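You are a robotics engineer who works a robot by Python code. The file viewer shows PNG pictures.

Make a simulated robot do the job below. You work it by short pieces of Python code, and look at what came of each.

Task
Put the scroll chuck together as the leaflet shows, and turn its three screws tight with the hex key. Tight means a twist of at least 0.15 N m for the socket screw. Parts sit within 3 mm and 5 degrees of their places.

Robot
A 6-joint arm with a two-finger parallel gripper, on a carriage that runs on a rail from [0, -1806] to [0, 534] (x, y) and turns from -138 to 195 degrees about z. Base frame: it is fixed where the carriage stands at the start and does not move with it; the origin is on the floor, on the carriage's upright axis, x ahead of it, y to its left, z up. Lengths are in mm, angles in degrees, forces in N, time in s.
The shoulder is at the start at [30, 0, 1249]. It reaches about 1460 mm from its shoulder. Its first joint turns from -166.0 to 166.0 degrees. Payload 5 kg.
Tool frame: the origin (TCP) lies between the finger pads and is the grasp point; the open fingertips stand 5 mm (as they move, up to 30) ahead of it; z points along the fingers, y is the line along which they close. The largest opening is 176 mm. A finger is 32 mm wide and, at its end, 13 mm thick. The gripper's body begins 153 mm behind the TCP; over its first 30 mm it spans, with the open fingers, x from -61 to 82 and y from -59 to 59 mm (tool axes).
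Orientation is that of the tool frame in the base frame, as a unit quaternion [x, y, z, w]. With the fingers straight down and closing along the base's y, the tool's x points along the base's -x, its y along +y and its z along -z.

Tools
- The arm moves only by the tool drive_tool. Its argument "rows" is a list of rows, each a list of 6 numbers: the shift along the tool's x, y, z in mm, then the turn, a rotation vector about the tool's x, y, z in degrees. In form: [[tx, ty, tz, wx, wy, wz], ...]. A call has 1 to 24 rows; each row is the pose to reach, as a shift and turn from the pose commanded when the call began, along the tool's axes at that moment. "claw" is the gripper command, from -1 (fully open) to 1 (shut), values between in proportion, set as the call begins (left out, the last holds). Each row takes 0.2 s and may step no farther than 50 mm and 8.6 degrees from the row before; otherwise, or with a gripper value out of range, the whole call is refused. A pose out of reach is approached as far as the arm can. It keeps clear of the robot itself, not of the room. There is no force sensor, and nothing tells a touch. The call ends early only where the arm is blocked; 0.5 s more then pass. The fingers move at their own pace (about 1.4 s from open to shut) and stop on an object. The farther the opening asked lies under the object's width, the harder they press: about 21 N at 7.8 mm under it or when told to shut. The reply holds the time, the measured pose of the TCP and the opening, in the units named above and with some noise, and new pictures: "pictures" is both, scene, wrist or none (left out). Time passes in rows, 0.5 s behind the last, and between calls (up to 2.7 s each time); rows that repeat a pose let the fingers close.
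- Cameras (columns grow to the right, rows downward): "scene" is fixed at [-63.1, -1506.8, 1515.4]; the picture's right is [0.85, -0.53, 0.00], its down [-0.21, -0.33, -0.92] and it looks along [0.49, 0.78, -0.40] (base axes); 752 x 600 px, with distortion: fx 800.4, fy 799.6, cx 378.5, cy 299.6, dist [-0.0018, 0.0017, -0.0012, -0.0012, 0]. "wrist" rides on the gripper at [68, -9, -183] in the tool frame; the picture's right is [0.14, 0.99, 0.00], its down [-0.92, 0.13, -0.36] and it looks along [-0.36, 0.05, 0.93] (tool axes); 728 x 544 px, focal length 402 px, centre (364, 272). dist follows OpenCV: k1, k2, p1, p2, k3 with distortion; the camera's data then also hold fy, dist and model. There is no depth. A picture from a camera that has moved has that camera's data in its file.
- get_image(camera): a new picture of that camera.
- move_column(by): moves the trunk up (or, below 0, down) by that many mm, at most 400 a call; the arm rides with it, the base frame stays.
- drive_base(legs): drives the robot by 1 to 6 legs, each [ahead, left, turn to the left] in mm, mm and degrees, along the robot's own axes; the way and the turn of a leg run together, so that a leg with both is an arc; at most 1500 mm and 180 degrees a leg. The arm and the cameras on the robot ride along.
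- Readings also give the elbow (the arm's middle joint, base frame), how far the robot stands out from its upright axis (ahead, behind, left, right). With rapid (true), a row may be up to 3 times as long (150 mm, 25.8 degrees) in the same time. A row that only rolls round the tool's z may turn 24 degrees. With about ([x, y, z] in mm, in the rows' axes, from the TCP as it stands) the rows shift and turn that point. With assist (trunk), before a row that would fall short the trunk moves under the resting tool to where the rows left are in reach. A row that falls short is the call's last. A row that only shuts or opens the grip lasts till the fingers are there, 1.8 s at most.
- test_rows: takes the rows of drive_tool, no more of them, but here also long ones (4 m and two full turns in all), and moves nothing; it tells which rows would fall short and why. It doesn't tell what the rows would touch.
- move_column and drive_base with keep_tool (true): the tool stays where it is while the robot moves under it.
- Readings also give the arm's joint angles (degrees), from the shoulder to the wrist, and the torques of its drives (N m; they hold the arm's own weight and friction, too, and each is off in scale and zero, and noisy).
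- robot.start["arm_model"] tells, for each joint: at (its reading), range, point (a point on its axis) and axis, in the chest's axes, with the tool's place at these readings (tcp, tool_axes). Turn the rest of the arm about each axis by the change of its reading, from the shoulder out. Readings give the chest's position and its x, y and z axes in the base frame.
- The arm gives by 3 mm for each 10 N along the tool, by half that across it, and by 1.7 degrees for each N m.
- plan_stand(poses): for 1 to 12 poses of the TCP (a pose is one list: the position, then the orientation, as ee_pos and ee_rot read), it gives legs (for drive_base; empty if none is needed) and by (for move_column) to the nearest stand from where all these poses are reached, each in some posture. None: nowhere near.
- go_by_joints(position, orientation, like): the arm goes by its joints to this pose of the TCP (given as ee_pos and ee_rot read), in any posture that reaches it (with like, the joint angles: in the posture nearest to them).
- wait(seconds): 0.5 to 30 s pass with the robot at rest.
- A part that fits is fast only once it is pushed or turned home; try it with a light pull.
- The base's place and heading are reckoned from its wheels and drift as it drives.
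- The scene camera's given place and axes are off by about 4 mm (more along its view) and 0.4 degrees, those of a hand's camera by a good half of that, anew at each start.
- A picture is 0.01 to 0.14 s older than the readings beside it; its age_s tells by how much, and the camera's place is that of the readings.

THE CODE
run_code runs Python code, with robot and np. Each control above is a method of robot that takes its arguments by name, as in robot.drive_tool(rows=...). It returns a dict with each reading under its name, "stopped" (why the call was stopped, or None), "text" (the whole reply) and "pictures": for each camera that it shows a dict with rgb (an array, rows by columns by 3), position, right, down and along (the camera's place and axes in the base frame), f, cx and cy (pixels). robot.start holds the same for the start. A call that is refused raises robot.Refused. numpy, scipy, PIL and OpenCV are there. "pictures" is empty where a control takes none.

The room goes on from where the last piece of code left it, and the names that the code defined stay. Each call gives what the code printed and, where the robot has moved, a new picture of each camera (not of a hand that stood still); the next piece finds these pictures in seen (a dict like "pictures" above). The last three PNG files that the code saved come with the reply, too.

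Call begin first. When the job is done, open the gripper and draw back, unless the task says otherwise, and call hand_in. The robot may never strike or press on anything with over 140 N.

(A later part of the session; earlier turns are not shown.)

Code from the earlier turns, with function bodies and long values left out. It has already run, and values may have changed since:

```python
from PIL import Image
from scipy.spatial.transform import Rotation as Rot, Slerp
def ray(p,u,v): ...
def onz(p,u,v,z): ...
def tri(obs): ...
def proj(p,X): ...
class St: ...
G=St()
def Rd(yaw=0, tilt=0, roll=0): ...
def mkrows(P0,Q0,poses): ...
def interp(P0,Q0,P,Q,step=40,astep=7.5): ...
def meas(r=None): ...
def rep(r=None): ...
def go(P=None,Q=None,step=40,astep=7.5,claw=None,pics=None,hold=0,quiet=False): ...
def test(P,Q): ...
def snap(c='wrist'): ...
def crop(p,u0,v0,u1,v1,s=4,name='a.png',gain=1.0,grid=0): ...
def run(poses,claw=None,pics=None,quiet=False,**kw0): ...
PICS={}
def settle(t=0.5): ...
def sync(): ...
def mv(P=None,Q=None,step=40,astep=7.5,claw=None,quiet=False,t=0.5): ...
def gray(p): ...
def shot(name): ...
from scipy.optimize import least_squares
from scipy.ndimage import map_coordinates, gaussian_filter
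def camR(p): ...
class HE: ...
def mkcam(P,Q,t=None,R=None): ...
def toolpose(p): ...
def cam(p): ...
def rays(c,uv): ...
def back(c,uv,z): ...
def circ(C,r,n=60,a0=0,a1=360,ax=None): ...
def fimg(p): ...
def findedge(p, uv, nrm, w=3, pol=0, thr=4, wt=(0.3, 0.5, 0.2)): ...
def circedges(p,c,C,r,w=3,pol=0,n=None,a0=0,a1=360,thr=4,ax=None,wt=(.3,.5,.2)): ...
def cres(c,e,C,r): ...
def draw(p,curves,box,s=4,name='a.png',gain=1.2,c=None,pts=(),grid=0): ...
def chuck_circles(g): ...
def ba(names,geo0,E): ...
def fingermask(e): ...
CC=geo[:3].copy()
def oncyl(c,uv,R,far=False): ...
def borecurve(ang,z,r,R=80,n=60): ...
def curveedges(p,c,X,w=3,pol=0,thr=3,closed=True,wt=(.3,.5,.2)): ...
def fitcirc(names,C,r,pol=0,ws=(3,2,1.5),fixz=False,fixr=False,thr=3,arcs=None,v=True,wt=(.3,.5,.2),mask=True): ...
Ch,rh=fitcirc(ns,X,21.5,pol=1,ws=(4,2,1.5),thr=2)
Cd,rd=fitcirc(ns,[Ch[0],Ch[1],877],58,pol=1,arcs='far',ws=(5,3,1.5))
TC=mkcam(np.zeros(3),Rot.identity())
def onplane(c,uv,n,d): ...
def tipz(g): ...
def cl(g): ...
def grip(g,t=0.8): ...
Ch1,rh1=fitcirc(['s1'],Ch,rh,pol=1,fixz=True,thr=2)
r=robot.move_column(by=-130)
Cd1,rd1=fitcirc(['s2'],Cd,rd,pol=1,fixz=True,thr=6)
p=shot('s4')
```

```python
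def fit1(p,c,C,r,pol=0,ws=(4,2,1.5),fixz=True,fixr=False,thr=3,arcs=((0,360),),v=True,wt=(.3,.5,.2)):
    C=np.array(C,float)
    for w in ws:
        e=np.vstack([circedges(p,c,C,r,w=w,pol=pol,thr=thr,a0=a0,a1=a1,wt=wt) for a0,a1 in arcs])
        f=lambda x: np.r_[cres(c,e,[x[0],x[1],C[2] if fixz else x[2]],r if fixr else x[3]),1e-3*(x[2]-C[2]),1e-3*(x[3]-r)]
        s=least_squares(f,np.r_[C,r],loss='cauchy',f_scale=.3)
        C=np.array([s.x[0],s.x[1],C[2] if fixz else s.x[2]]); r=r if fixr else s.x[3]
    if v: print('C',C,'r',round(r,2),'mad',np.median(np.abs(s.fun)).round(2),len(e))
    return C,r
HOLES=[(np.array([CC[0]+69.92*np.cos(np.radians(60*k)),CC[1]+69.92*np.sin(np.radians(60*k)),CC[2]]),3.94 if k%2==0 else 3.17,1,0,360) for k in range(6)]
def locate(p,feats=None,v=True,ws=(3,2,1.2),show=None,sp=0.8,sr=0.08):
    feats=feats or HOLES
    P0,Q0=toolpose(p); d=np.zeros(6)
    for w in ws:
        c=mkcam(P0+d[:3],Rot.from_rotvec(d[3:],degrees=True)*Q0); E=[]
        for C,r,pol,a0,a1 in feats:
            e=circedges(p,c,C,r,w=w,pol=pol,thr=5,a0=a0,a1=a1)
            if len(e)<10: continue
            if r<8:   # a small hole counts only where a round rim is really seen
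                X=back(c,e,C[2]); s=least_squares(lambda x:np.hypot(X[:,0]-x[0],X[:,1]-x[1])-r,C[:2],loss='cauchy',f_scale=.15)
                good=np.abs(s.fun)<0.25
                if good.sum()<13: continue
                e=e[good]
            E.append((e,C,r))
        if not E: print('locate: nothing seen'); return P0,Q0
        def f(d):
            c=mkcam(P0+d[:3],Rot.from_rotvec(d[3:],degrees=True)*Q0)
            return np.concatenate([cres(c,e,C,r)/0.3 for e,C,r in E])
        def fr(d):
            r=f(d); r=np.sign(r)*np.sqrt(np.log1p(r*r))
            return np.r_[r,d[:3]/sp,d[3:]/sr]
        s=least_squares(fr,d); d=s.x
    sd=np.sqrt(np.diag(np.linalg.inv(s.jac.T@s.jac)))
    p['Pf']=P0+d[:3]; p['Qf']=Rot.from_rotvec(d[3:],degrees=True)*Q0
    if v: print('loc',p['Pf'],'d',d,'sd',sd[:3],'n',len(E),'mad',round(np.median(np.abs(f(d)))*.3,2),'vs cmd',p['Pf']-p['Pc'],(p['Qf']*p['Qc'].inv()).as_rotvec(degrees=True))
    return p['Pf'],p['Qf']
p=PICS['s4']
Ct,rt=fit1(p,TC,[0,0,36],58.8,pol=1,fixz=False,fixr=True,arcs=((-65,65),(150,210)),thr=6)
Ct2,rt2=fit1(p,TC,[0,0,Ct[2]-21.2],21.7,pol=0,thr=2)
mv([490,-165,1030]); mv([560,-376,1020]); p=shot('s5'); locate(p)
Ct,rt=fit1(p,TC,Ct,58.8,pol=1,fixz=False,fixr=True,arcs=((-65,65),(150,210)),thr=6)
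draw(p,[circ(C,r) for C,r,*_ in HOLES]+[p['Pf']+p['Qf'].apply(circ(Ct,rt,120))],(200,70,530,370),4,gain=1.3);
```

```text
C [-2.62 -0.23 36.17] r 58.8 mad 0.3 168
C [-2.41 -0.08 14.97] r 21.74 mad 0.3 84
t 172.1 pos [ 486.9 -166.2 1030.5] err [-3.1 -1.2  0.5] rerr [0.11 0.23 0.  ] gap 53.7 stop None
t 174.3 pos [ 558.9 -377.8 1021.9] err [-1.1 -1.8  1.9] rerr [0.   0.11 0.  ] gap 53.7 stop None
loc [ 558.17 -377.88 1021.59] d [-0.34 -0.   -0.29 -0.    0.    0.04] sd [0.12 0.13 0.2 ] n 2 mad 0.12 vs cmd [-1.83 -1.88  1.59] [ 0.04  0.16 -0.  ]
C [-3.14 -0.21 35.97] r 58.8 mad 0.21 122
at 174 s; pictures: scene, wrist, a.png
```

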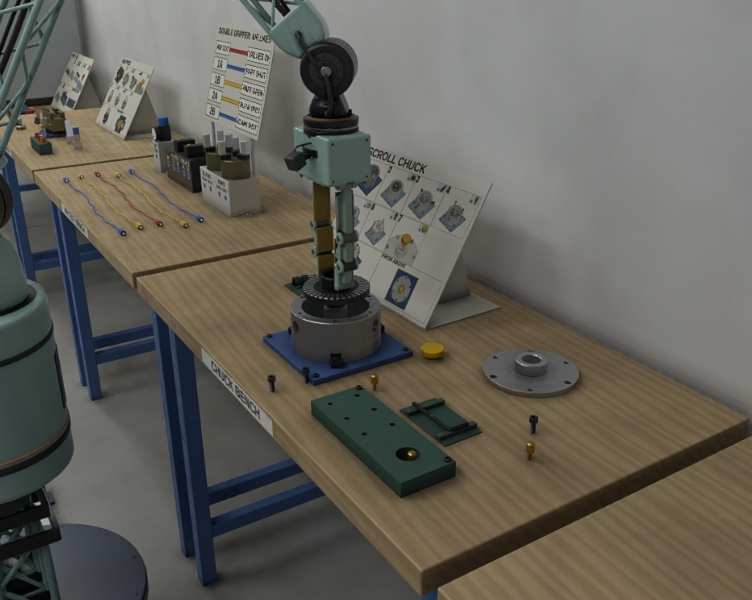

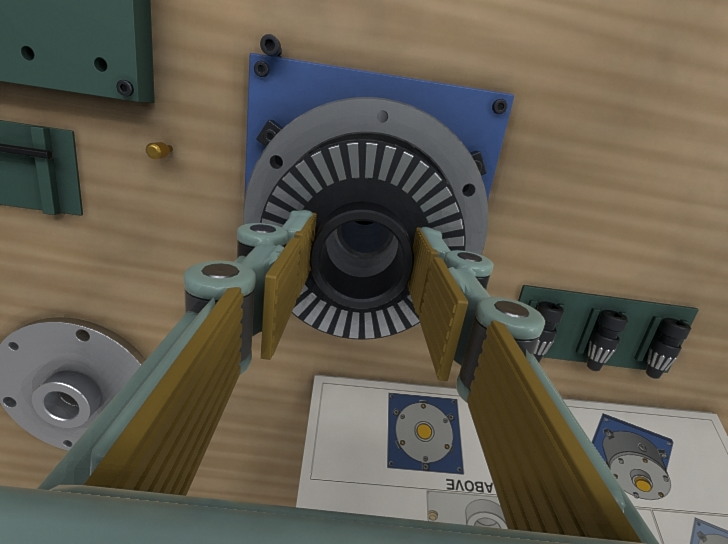

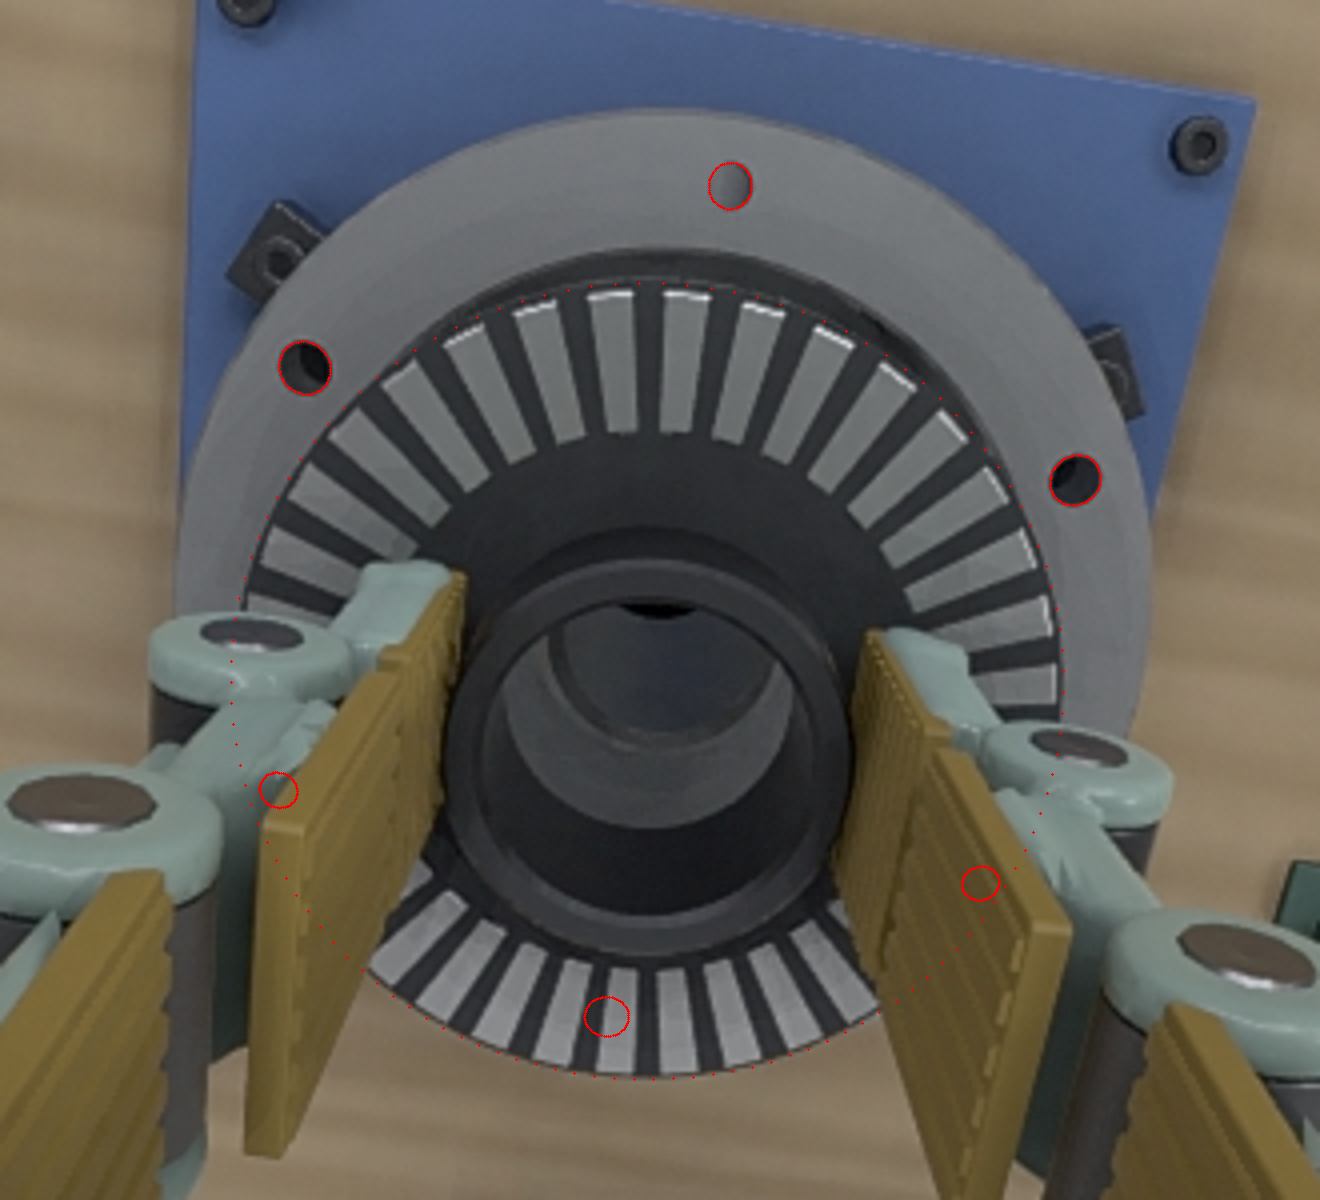

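```python
def servo(Xt,Xw,tol=0.35,n=6,feats=None,tolz=1.0,gain=0.9,v=True,name='sv'):
    for i in range(n):
        p=shot(name); P,Q=locate(p,feats,v=False)
        e=np.array(Xw)-(P+Q.apply(Xt))
        if v: print('servo',i,'err',e,'rerr',(Q*G.R.inv()).as_rotvec(degrees=True),'cmd',G.P)
        if np.hypot(*e[:2])<tol and abs(e[2])<tolz: return e
        if i==n-1: return e
        e=np.clip(e,-4,4)
        if abs(e[2])<tolz*0.6: e[2]=0
        mv(G.P+e*gain,quiet=True)
Xs=np.array([-2.6,-0.15,47.])
mv([559,-374.3,999],step=10)
servo(Xs,[CC[0],CC[1],CC[2]+3])
print(G.last['joint torques'])
```

```text
t 175.8 pos [ 557.1 -375.9 1001. ] err [-1.9 -1.6  2. ] rerr [0.   0.11 0.  ] gap 53.7 stop None
servo 0 err [ 0.83 -0.25 -1.64] rerr [0.09 0.17 0.04] cmd [ 559.  -374.3  999. ]
servo 1 err [-0.17 -0.22  0.3 ] rerr [0.04 0.21 0.01] cmd [ 559.75 -374.53  997.53]
[-1.15, -58.16, 2.63, -21.85, 0.41, 0.16, -0.4]
at 177 s; pictures: scene, wrist
```

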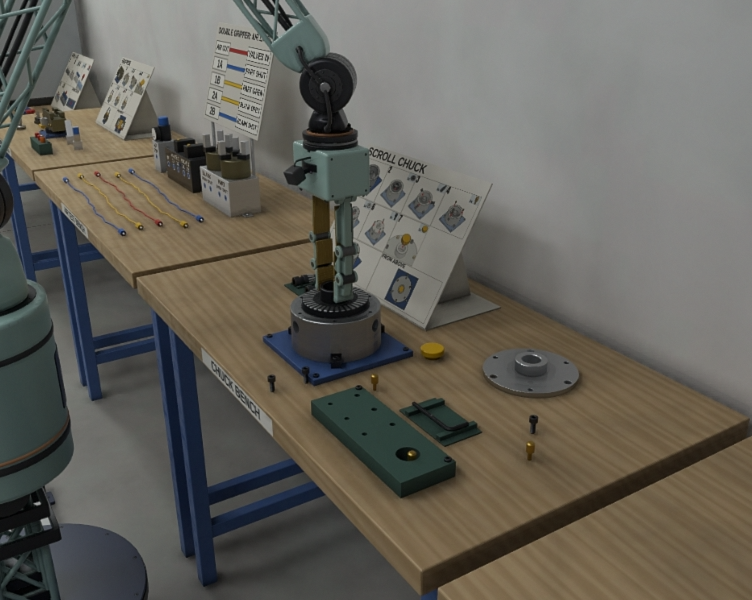

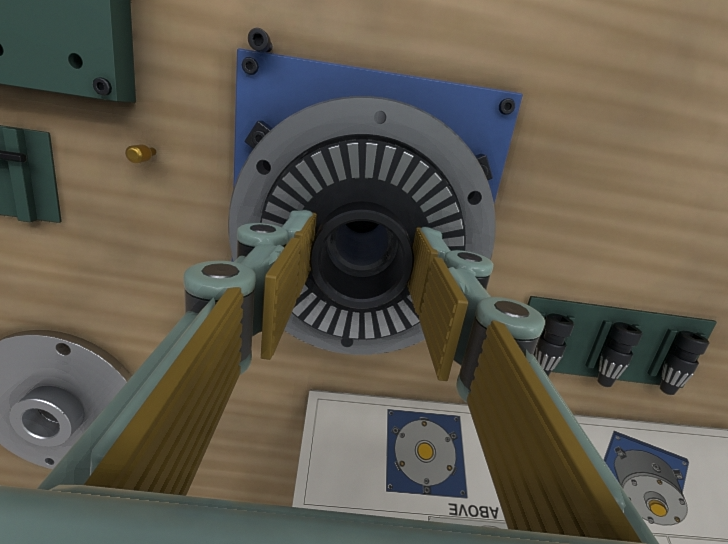

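```python
print('floor',oncyl(cam(PICS['c0']),(365,284),60,far=True))
def probe(d,n,Xt=None,feats=None,lim=3.0,name='pr',tq=None):
    d=np.array(d,float); u=d/np.linalg.norm(d); lag0=None
    for i in range(n):
        mv(G.P+d,step=2.5,quiet=True); p=shot(name); P,Q=locate(p,feats,v=False)
        lag=(G.P-P)@u
        if lag0 is None: lag0=lag
        lag0=min(lag0,lag)
        X=P if Xt is None else P+Q.apply(Xt)
        print(i,'X',X,'lag',round(lag,2),'rerr',(Q*G.R.inv()).as_rotvec(degrees=True),'tq',np.array(G.last['joint torques'])[[0,1,3,4,5,6]],G.last['finger_gap'])
        if lag-lag0>lim: print('contact'); break
probe([0,0,-4],11,Xs,lim=2.5)
```

```text
floor [[ 619.07 -367.35  898.79]]
0 X [ 560.02 -375.89  947.54] lag 1.02 rerr [0.08 0.14 0.04] tq [ -0.18 -57.38 -22.26   0.45   0.28  -0.38] 53.7
1 X [ 559.7  -375.74  943.72] lag 1.2 rerr [0.09 0.14 0.02] tq [ -0.51 -56.93 -21.93   0.35   0.31  -0.26] 53.7
2 X [ 560.03 -376.04  940.3 ] lag 1.78 rerr [0.05 0.16 0.03] tq [ -0.97 -57.92 -22.26   0.47  -0.04  -0.34] 53.7
3 X [ 560.17 -375.41  936.24] lag 1.71 rerr [0.01 0.09 0.04] tq [ -0.53 -58.15 -21.17   0.55   0.55  -0.42] 53.7
4 X [ 560.4  -375.59  931.82] lag 1.3 rerr [0.15 0.2  0.03] tq [ -0.3  -59.48 -21.06   0.45  -0.17  -0.34] 53.7
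5 X [ 559.86 -375.63  926.54] lag 0.02 rerr [-0.04  0.05  0.01] tq [ -0.76 -59.12 -20.54   0.5    0.86  -0.33] 53.7
6 X [ 559.95 -375.75  923.36] lag 0.84 rerr [0.12 0.16 0.01] tq [ -0.77 -59.4  -20.98   0.44  -0.17  -0.41] 53.7
7 X [ 559.99 -375.62  918.7 ] lag 0.18 rerr [0.04 0.21 0.02] tq [ -1.37 -59.06 -21.15   0.55  -0.21  -0.36] 53.7
8 X [ 560.22 -375.75  914.86] lag 0.34 rerr [0.07 0.15 0.  ] tq [ -2.18 -58.64 -21.09   0.43   0.04  -0.42] 53.7
9 X [ 560.56 -375.74  910.88] lag 0.35 rerr [0.17 0.04 0.08] tq [ -1.9  -58.64 -21.47   0.32   0.26  -0.45] 53.7
10 X [ 560.14 -375.69  906.69] lag 0.16 rerr [0.16 0.13 0.05] tq [ -0.05 -59.23 -20.15   0.42   0.13  -0.48] 53.7
at 190 s; pictures: scene, wrist
```

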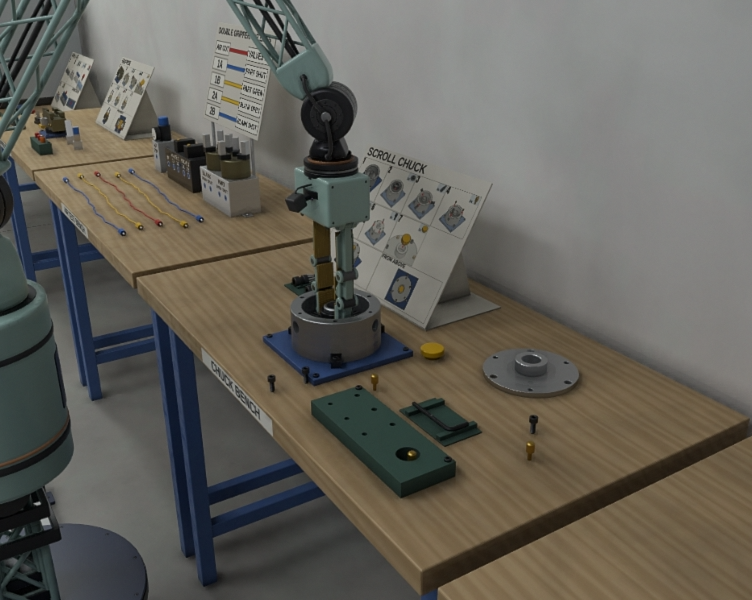

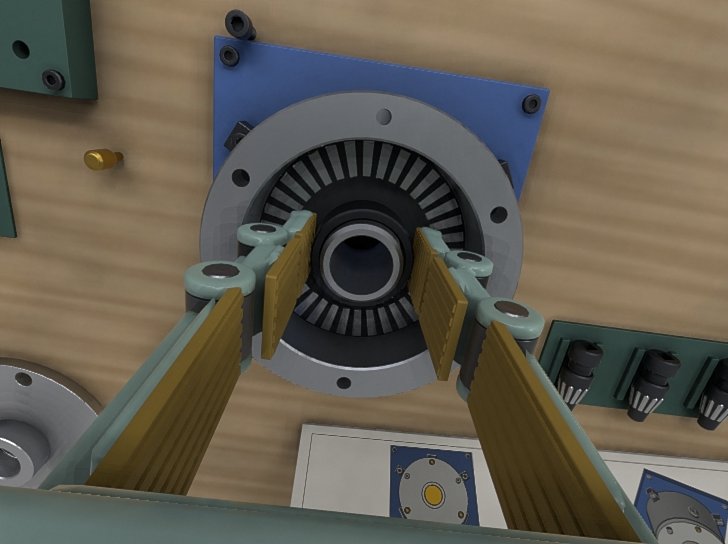

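```python
probe([0,0,-2],7,Xs,lim=2.2)
```

```text
0 X [ 560.35 -375.57  905.44] lag 0.91 rerr [0.06 0.15 0.02] tq [ -3.15 -59.68 -19.75   0.81   0.22  -0.48] 53.7
1 X [ 560.58 -375.46  903.54] lag 1.02 rerr [0.29 0.13 0.02] tq [ -1.63 -59.06 -20.12   0.54   0.09  -0.26] 53.7
2 X [ 560.58 -375.54  903.63] lag 3.1 rerr [0.3  0.06 0.03] tq [ -0.97 -54.53 -17.82   0.44   0.13  -0.48] 53.7
3 X [ 560.6  -375.54  903.6 ] lag 5.07 rerr [0.27 0.05 0.  ] tq [ -0.76 -51.28 -15.49   0.38  -0.58  -0.39] 53.7
contact
at 194 s; pictures: scene, wrist
```

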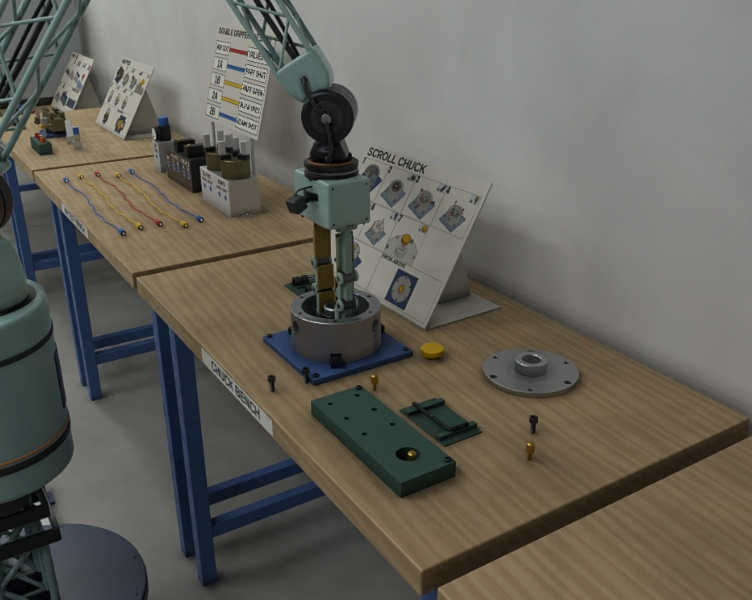

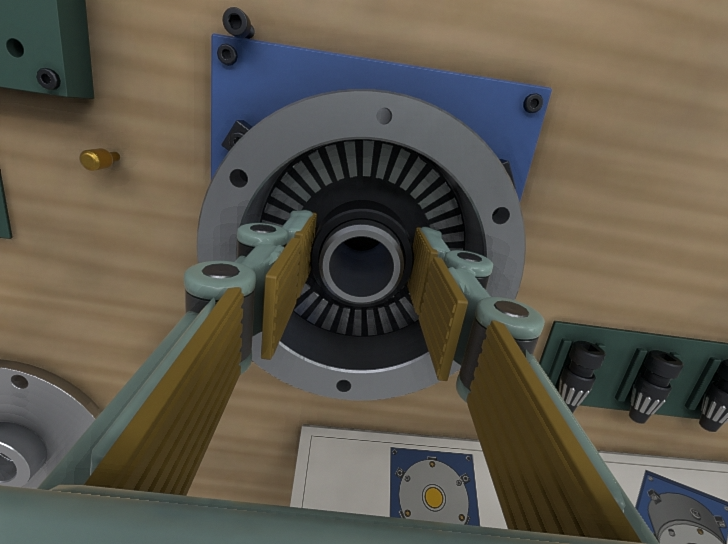

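```python
mv(G.P+[0,0,2.5],step=2)
grip(59)
p=shot('s6'); locate(p)
mv(G.P+[0,0,60],step=10)
mv([560,-376,1020],claw=-1,t=1.2); p=shot('s7'); locate(p)
mv([560,-376,1020],Rd(90)); p=shot('s8'); locate(p)
mv([560,-376,1020],Rd(0,-22)); p=shot('s9'); locate(p)
C1,r1=fitcirc(['s7','s8','s9'],[CC[0],CC[1],934],26.8,ws=(3,2,1.5),thr=2)
Image.fromarray(np.hstack([crop(PICS[k],250,110,490,350,3,None,1.7) for k in('s7','s9')])).save('a.png')
Image.fromarray(np.hstack([crop(PICS[k],250,110,490,350,3,None,1.7) for k in('c0','d4')])).save('b.png')
```

```text
t 194.9 pos [ 558.4 -375.7  950.5] err [-1.35 -1.17  2.47] rerr [0.23 0.   0.11] gap 53.7 stop None
gap 59.1
loc [ 557.96 -375.61  948.69] d [-0.01  0.12 -0.2   0.03  0.03 -0.04] sd [0.04 0.04 0.09] n 4 mad 0.21 vs cmd [-1.78 -1.08  0.66] [0.25 0.04 0.04]
t 198.8 pos [ 556.9 -376.2 1009.6] err [-2.85 -1.67  1.57] rerr [ 0.23  0.   -0.11] gap 59.1 stop None
t 201.2 pos [ 556.1 -377.4 1021.4] err [-3.9 -1.4  1.4] rerr [ 0.   -0.23  0.  ] gap 175.5 stop None
loc [ 556.72 -377.15 1021.31] d [-0.01  0.41 -0.2   0.03 -0.01  0.  ] sd [0.09 0.1  0.12] n 6 mad 0.08 vs cmd [-3.28 -1.15  1.31] [ 0.04 -0.19  0.01]
t 204.4 pos [ 558.2 -375.9 1020.1] err [-1.8  0.1  0.1] rerr [ 0.16  0.16 -0.16] gap 175.5 stop None
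loc [ 557.55 -376.71 1020.87] d [-0.52 -0.85  0.6   0.01 -0.01  0.06] sd [0.1  0.09 0.11] n 6 mad 0.08 vs cmd [-2.45 -0.71  0.87] [ 0.2   0.16 -0.16]
t 207.9 pos [ 559.  -376.6 1020.8] err [-1.  -0.6  0.8] rerr [-0.23  0.15  0.04] gap 175.5 stop None
loc [ 558.4  -376.67 1020.81] d [-0.35  0.02  0.14  0.02  0.03  0.04] sd [0.11 0.11 0.11] n 6 mad 0.07 vs cmd [-1.6  -0.67  0.81] [-0.12  0.14  0.07]
C [ 560.34 -375.3   931.52] r 26.69 mad 0.29 200
at 208 s; pictures: scene, wrist, a.png, b.png
```

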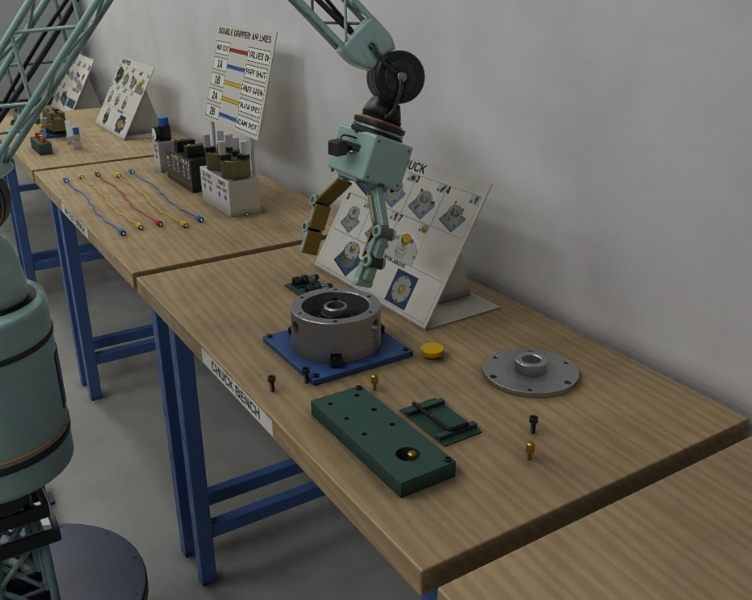

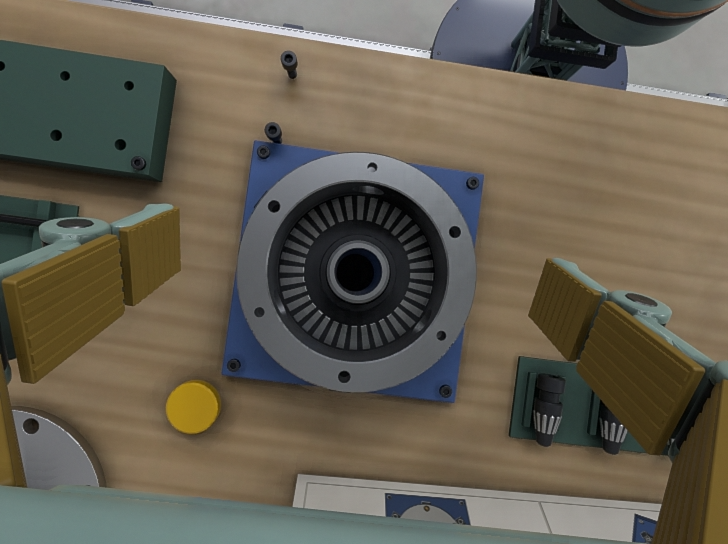

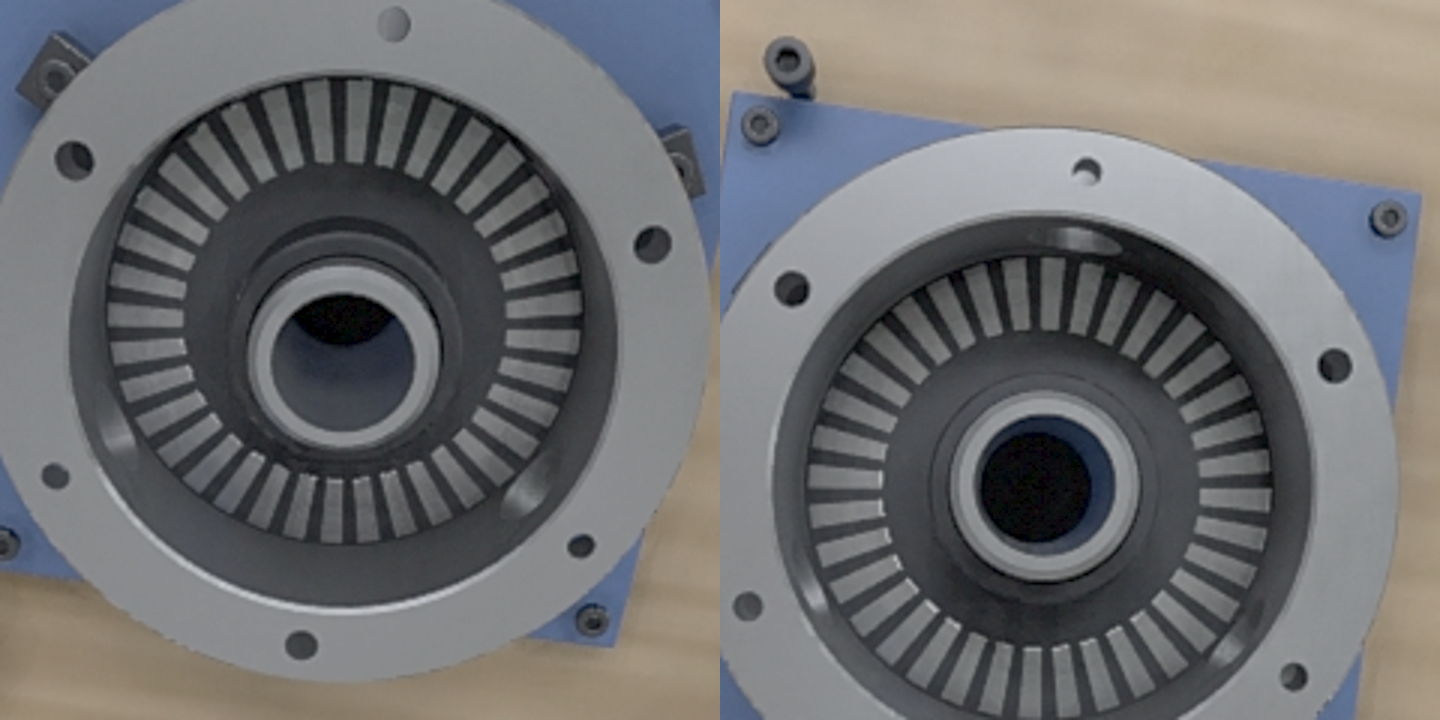

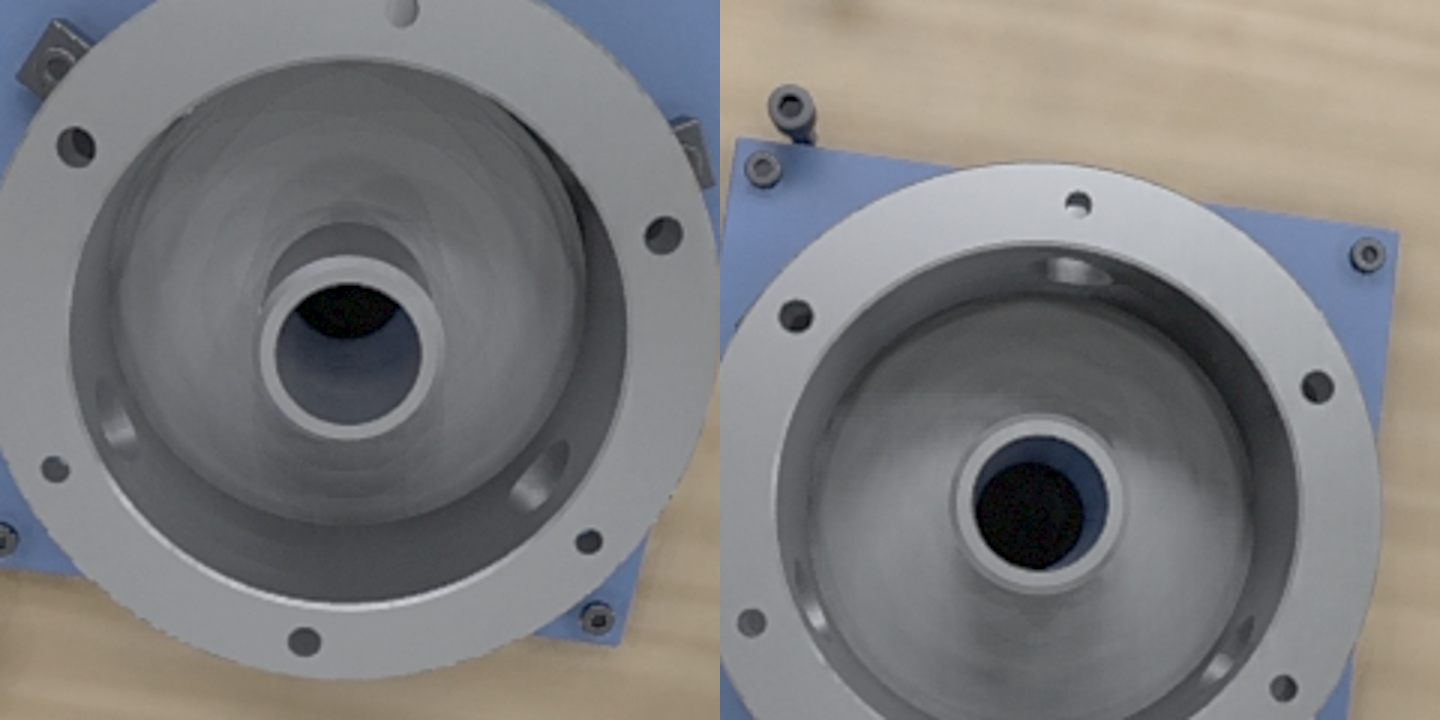

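```python
def teethfit(names,C,r,pol,fixr=False):
    C=np.array(C,float)
    for w in (3,2,1.5):
        E=[(cam(PICS[k]),circedges(PICS[k],cam(PICS[k]),C,r,w=w,pol=pol,thr=12,n=300)) for k in names]
        s=least_squares(lambda x:np.concatenate([cres(c,e,x[:3],r if fixr else x[3]) for c,e in E if len(e)]+[[1e-3*(x[3]-r)]]),np.r_[C,r],loss='cauchy',f_scale=.3)
        C=s.x[:3]; r=r if fixr else s.x[3]
    print(C,r,np.median(np.abs(s.fun))); return C,r
a,ri=teethfit(['s0','d3','d4','c2','d11','t0','s2'],[481.5,-152.5,875],39.5,1)
teethfit(['s7','s8','s9'],[560,-375.6,912],ri,1)
teethfit(['s7','s8','s9'],[560,-375.6,912],ri,1,True)
teethfit(['pr'],[560,-375.6,915],ri,1,True)
teethfit(['s6'],[560,-375.6,912],ri,1,True)
fitcirc(['c0','c2','c5','c7','d4'],[CC[0],CC[1],899],60,pol=-1,arcs='far',fixr=True,thr=2)
fitcirc(['s0','s1','s2'],[481.5,-152.5,862],21.7,pol=-1,fixr=True,thr=2,arcs='far');
```

```text
[ 481.6  -152.34  873.08] 39.82417245691301 0.20547643856352388
[ 559.89 -375.55  913.71] 39.612508512312694 0.14229883062692297
[ 559.93 -375.44  912.72] 39.82417245691301 0.18915611130089133
[ 560.27 -375.55  912.82] 39.82417245691301 0.1400164259066355
[ 560.23 -375.62  912.85] 39.82417245691301 0.19726866924429495
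C [ 559.71 -375.92  899.75] r 60 mad 0.13 299
C [ 480.12 -152.79  864.29] r 21.7 mad 0.32 174
at 208 s; pictures: none, as the robot has not moved
```

```python
def planez(k1,k2,xs,ys,zs):
    gx,gy=np.meshgrid(np.arange(*xs,0.7),np.arange(*ys,0.7)); out=[]
    for z in zs:
        X=np.stack([gx,gy,np.full_like(gx,z)],-1); V=[]
        for k in (k1,k2):
            uv=proj(cam(PICS[k]),X); g=map_coordinates(fimg(PICS[k]).mean(-1),[uv[...,1],uv[...,0]],order=1)
            g=gaussian_filter(g,1.5)-gaussian_filter(g,8); V.append((g/g.std()).ravel())
        out.append(np.mean(V[0]*V[1]))
    return zs[int(np.argmax(out))],round(max(out),2)
zs=np.arange(850,872,0.5)
for a,b in [('c0','c7'),('s7','s9'),('d3','c7'),('d3','d10'),('s9','d3')]:
    print(a,b,planez(a,b,(560,650),(-530,-490),zs))
mv([600,-250,1040],Rd(0),quiet=True)
mv([650,-130,935],Rd(0,-20),claw=cl(120)); shot('p2')
mv([650,-130,950],Rd(-90),claw=cl(120)); shot('p3')
mv([650,-130,950],Rd(-180),claw=cl(100)); shot('p4'); print(G.last['joint angles'])
Image.fromarray(np.hstack([crop(PICS[k],220,150,510,390,3,None,1.5,20) for k in('p2',)])).save('a.png')
Image.fromarray(np.hstack([crop(PICS[k],240,100,480,390,3,None,1.5,20) for k in('p3','p4')])).save('b.png')
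```

```text
c0 c7 (np.float64(860.5), np.float64(0.98))
s7 s9 (np.float64(851.5), np.float64(0.74))
d3 c7 (np.float64(860.5), np.float64(0.96))
d3 d10 (np.float64(860.5), np.float64(0.07))
s9 d3 (np.float64(860.0), np.float64(0.65))
t 211.5 pos [ 646.8 -131.9  935.1] err [-3.2 -1.9  0.1] rerr [ 0.   -0.08 -0.  ] gap 121.0 stop None
t 215.0 pos [ 647.7 -130.5  950.2] err [-2.3 -0.5  0.2] rerr [-0.08  0.08 -0.16] gap 121.0 stop None
t 218.5 pos [ 647.8 -131.   950.2] err [-2.2 -1.   0.2] rerr [ 0.34 -0.    0.  ] gap 99.6 stop None
[12.1, 29.0, 0.0, 120.5, 0.6, 30.5, 167.3]
at 218 s; pictures: scene, wrist, a.png, b.png
```

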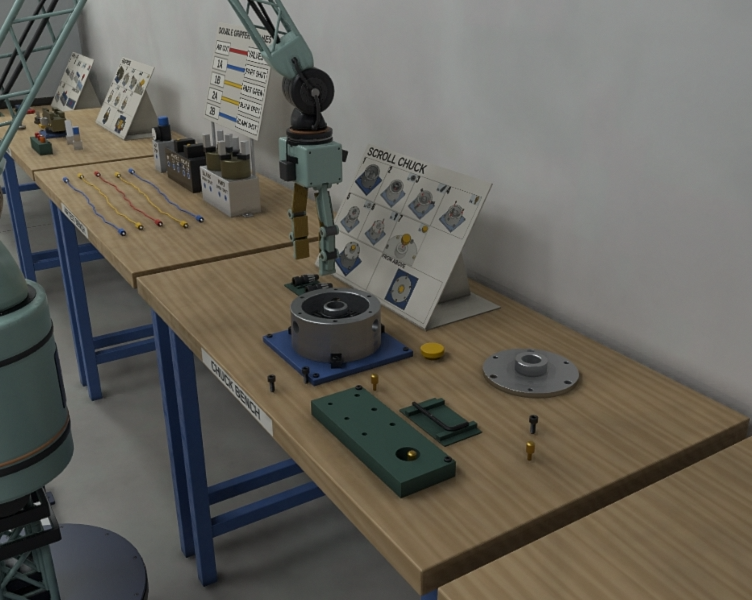

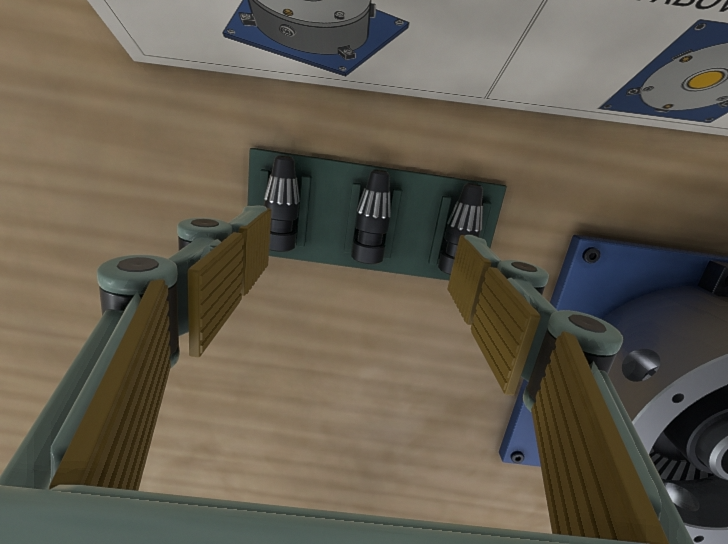

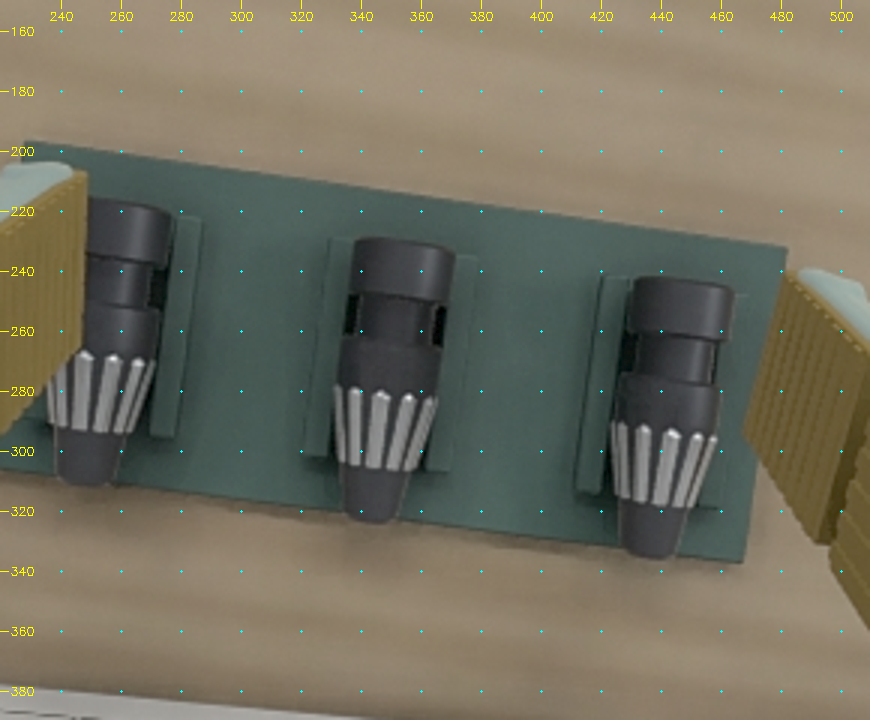

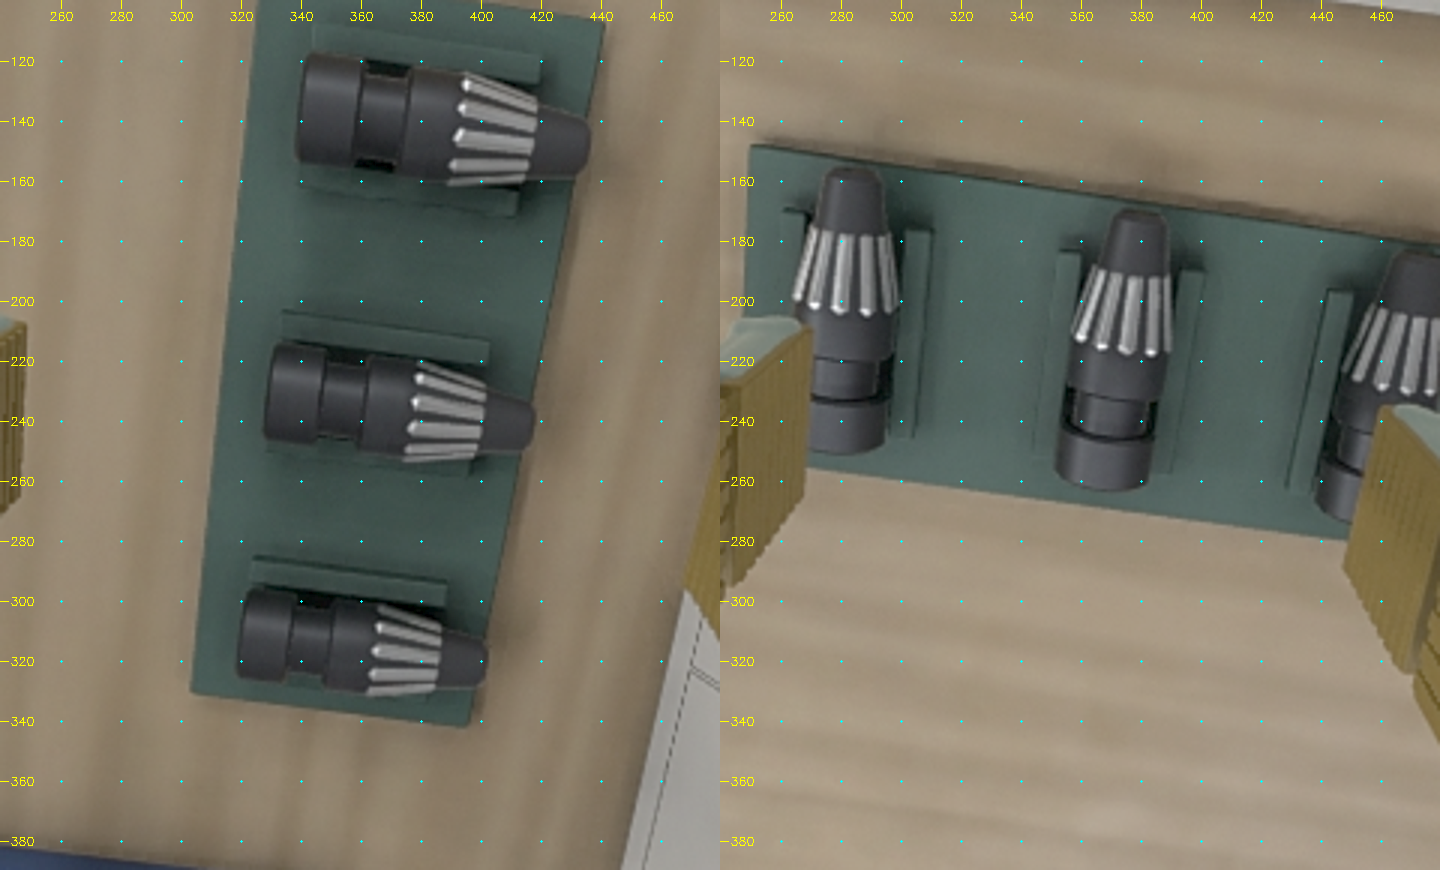

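```python
def rayaxis(c,uv,A,ax):
    d=rays(c,uv); d/=np.linalg.norm(d,axis=1)[:,None]; n=np.cross(d,ax); nn=np.linalg.norm(n,axis=1); o=c['position']-A
    dist=(n@o)/nn
    b=d@ax; s=((o@ax)-b*(d@o))/(1-b*b)
    return dist,s
def sideedges(p,c,A,ax,s0,s1,r0,r1,w=2,n=10,pol=0,thr=2.5,sides=(1,-1),wt=(.3,.5,.2)):
    out=[]
    for sg in sides:
        s=np.linspace(s0,s1,n); r=np.linspace(r0,r1,n); X=A+np.outer(s,ax)
        nn=np.cross(X-c['position'],ax); nn/=np.linalg.norm(nn,axis=1)[:,None]
        uv=proj(c,X+sg*nn*r[:,None]); t=np.gradient(uv,axis=0); nr=np.stack([t[:,1],-t[:,0]],1); nr/=np.linalg.norm(nr,axis=1)[:,None]
        nr*=np.sign((nr*(uv-proj(c,X))).sum(1))[:,None]
        e,ok=findedge(p,uv,nr,w,pol,thr,wt); out.append(e[ok])
    return np.vstack(out)
# rough points on the middle pinion: head end centre and tip centre
print(tri([(cam(PICS['p2']),354,232),(cam(PICS['p3']),330.5,230),(cam(PICS['p4']),368,257.5)]))
print(tri([(cam(PICS['p2']),343,322.5),(cam(PICS['p3']),417,241.5),(cam(PICS['p4']),380,172)]))
c=cam(PICS['p2']); z=873
for n,uv in [('head',(354,230)),('g0',(352,248.5)),('g1',(350.5,263.5)),('t0',(348.5,280)),('t1',(345,306)),('tip',(343,323.5))]:
    print(n,back(c,uv,z+9)[0])
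print(back(c,[(336.5,238),(370.5,242),(333.5,319),(353,322)],z))
for n,a,b,cc in [('c1',(481.5,232),(325,95),(249.5,256)),('c2',(467.5,337),(441.5,107),(250,148)),('c3',(228,196),(303,330.5),None)]:
    obs=[(cam(PICS['p2']),*a)]+([(cam(PICS['p3']),*b)] if n!='c1' else [])+([(cam(PICS['p4']),*cc)] if n=='c2' else [])
    if len(obs)>1: print(n,tri(obs))
```

```text
(array([ 626.57, -136.4 ,  873.2 ]), [0.04, 0.02, 0.04])
(array([ 684.33, -135.53,  875.83]), [0.24, 0.29, 0.07])
head [ 626.   -136.63  882.  ]
g0 [ 637.38 -136.33  882.  ]
g1 [ 646.6  -136.01  882.  ]
t0 [ 656.8  -135.88  882.  ]
t1 [ 672.93 -135.87  882.  ]
tip [ 683.78 -135.65  882.  ]
[[ 631.83 -146.83  873.  ]
 [ 631.39 -125.11  873.  ]
 [ 683.1  -141.89  873.  ]
 [ 683.41 -129.32  873.  ]]
c2 (array([685.53, -51.23, 862.74]), [0.4, 0.25, 0.18])
c3 (array([ 614.21, -219.48,  865.67]), [0.07, 0.07])
at 218 s; pictures: none, as the robot has not moved
```

```python
def pin_model(A,ax,r=10.8,L=58):
    return [circ(A+ax*s,rr,40,ax=ax) for s,rr in[(0,r),(11,r),(20.5,r),(31,r),(L,6)]]
def axv(yaw,pit=0): return np.array([np.cos(np.radians(yaw))*np.cos(np.radians(pit)),np.sin(np.radians(yaw))*np.cos(np.radians(pit)),np.sin(np.radians(pit))])
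def fitpinion(names,A,yaw,r=10.8,rt=6.2):
    x=np.array([A[1],A[2],yaw,0,r,rt])
    for w in (3,2,1.5):
        E=[]
        for k in names:
            p=PICS[k];c=cam(p);A1=np.array([A[0],x[0],x[1]]);ax=axv(x[2],x[3])
            e=np.vstack([sideedges(p,c,A1,ax,2,9,x[4],x[4],w),sideedges(p,c,A1,ax,22,29,x[4],x[4],w)])
            rr=lambda s:x[4]+(x[5]-x[4])*(s-31)/27
            e2=sideedges(p,c,A1,ax,49,55,rr(49),rr(55),w)
            E.append((c,np.vstack([e,e2])))
        def f(x):
            R=[]
            for c,e in E:
                d,s=rayaxis(c,e,np.array([A[0],x[0],x[1]]),axv(x[2],x[3])); R.append(np.abs(d)-np.interp(s,[31,58],[x[4],x[5]]))
            return np.concatenate(R)
        s=least_squares(f,x,loss='soft_l1',f_scale=.3); x=s.x
    print(x,np.median(np.abs(s.fun)),len(s.fun)); return x
xs=[]
for A,ns in [([626.5,-136.4,873.5],['p0','p1','p2','p3','p4','s0','s2','s4','s5']),([627,-194.4,873.5],['p0','p1','p3','s0','s2','s4','s9']),([626,-78.4,873.5],['p0','p1','p2','p3','s0','s2','s4','s5'])]:
    x=fitpinion(ns,A,0.8); xs.append((np.array([A[0],x[0],x[1]]),axv(x[2],x[3])))
M=sum([pin_model(A,ax) for A,ax in xs],[])
ims=[]
for k in ['p3','s4']:
    u,v=proj(cam(PICS[k]),[655,-136,873]); ims.append(draw(PICS[k],M,(u-120,v-135,u+120,v+115),3,None,1.5))
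Image.fromarray(np.hstack(ims)).save('a.png')
print('rail',tri([(cam(PICS['p2']),378.5,235),(cam(PICS['p3']),334,203.5),(cam(PICS['p4']),343.5,251)]),tri([(cam(PICS['p2']),369,307),(cam(PICS['p3']),402.5,213),(cam(PICS['p4']),352,182.5)]))
```

```text
[-135.88  871.87   -0.21    1.99   11.07    4.8 ] 0.31559826413618364 450
[-195.8   872.56   -0.02    1.46   11.27    5.11] 0.355445312986026 343
[-76.84 873.95   0.32   0.06  11.14   5.19] 0.21616874908530903 410
rail (array([ 626.2 , -119.8 ,  865.83]), [0.57, 0.38, 0.55]) (array([ 673.39, -119.65,  865.16]), [0.24, 0.58, 0.78])
at 218 s; pictures: a.png
```

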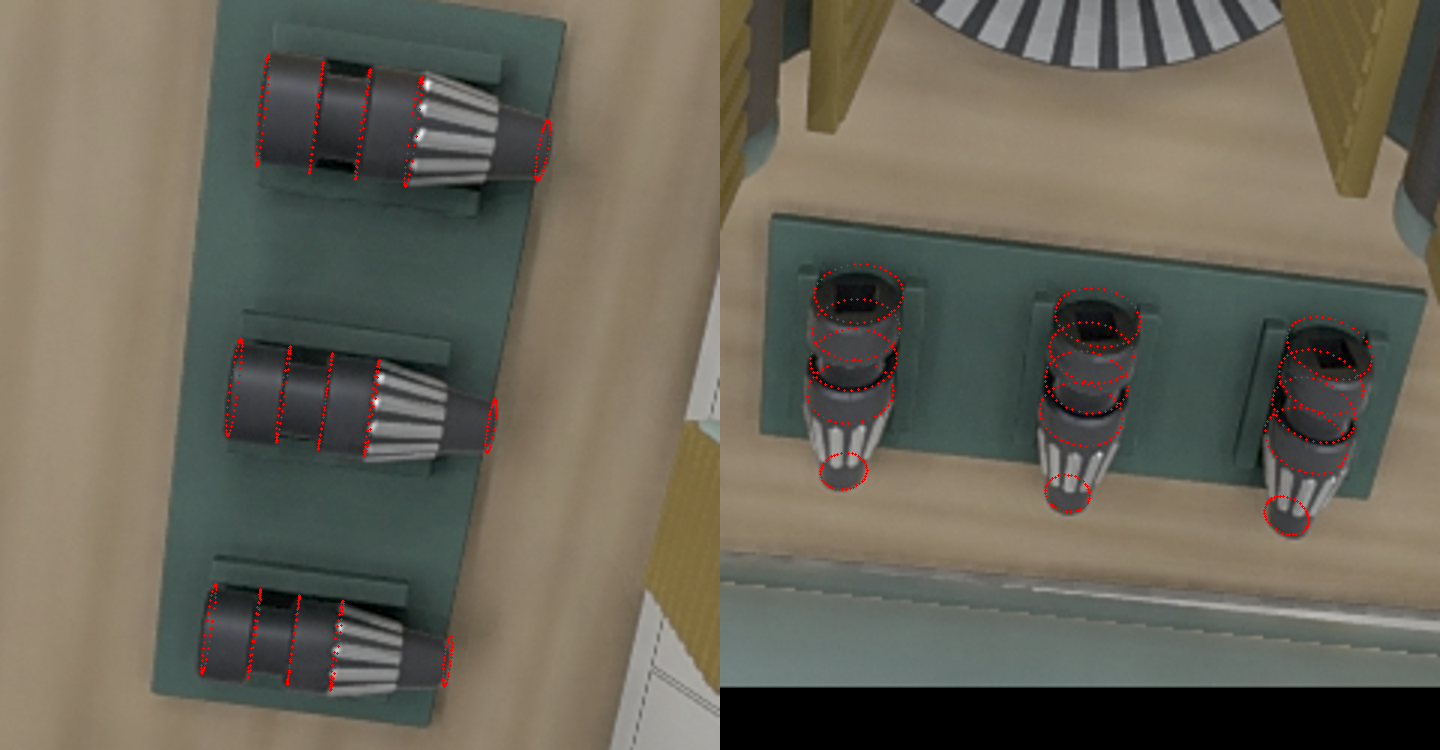

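```python
G.off=np.array([-2.0,-0.9,0.7])   # measured minus commanded, on average
def at(P,Q=None,**k): mv(np.array(P,float)-G.off,Q,**k)
def pinion_in_tool(p,A,zfix=True,rng=((22,29),(49,55)),r=11.0,rt=5.2,head=False,v=True):
    # axis in the tool frame at known depth; x from the tip's end
    x=np.array([A[0],A[1],0.]); rr=lambda s:np.interp(s,[31,58],[r,rt])
    for w in (5,3,1.5):
        A1=np.array([x[0],x[1],A[2]]); ax=axv(x[2])
        e=np.vstack([sideedges(p,TC,A1,ax,a,b,rr(a),rr(b),w,n=12) for a,b in rng])
        uv=proj(TC,A1+ax*58+np.outer(np.linspace(-2.5,2.5,7),[0,1,0])); nr=proj(TC,A1+ax*59)-proj(TC,A1+ax*58); nr=np.tile(nr/np.linalg.norm(nr),(7,1))
        et,ok=findedge(p,uv,nr,w+1); et=et[ok]
        def f(x):
            A1=np.array([x[0],x[1],A[2]]); d,s=rayaxis(TC,e,A1,axv(x[2]))
            return np.r_[np.abs(d)-rr(s),rayaxis(TC,et,A1,axv(x[2]))[1]-58.2,1e-2*(x[0]-A[0])]
        s=least_squares(f,x,loss='soft_l1',f_scale=.3); x=s.x
    if v: print('pinion',x,np.median(np.abs(s.fun)).round(2),len(e),len(et))
    return np.array([x[0],x[1],A[2]]),axv(x[2])
at([623.3,-195.8,950],Rd(-180),claw=cl(34))
at([623.3,-195.8,918],step=10)
p=shot('g0'); P,Q=toolpose(p); print(P)
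A,ax=pinion_in_tool(p,[3,0,P[2]-873.5])
draw(p,pin_model(A,ax,11),(300,100,440,280),6,gain=1.5,c=TC);
```

```text
t 219.9 pos [ 621.8 -197.5  950.1] err [-3.5 -2.6  0.8] rerr [0.23 0.11 0.11] gap 33.9 stop None
t 221.7 pos [ 622.5 -195.   916.9] err [-2.8 -0.1 -0.4] rerr [0.23 0.11 0.11] gap 33.9 stop None
[ 622.84 -195.12  918.05]
pinion [ 5.24  1.74 -0.43] 0.2 39 7
at 222 s; pictures: scene, wrist, a.png
```

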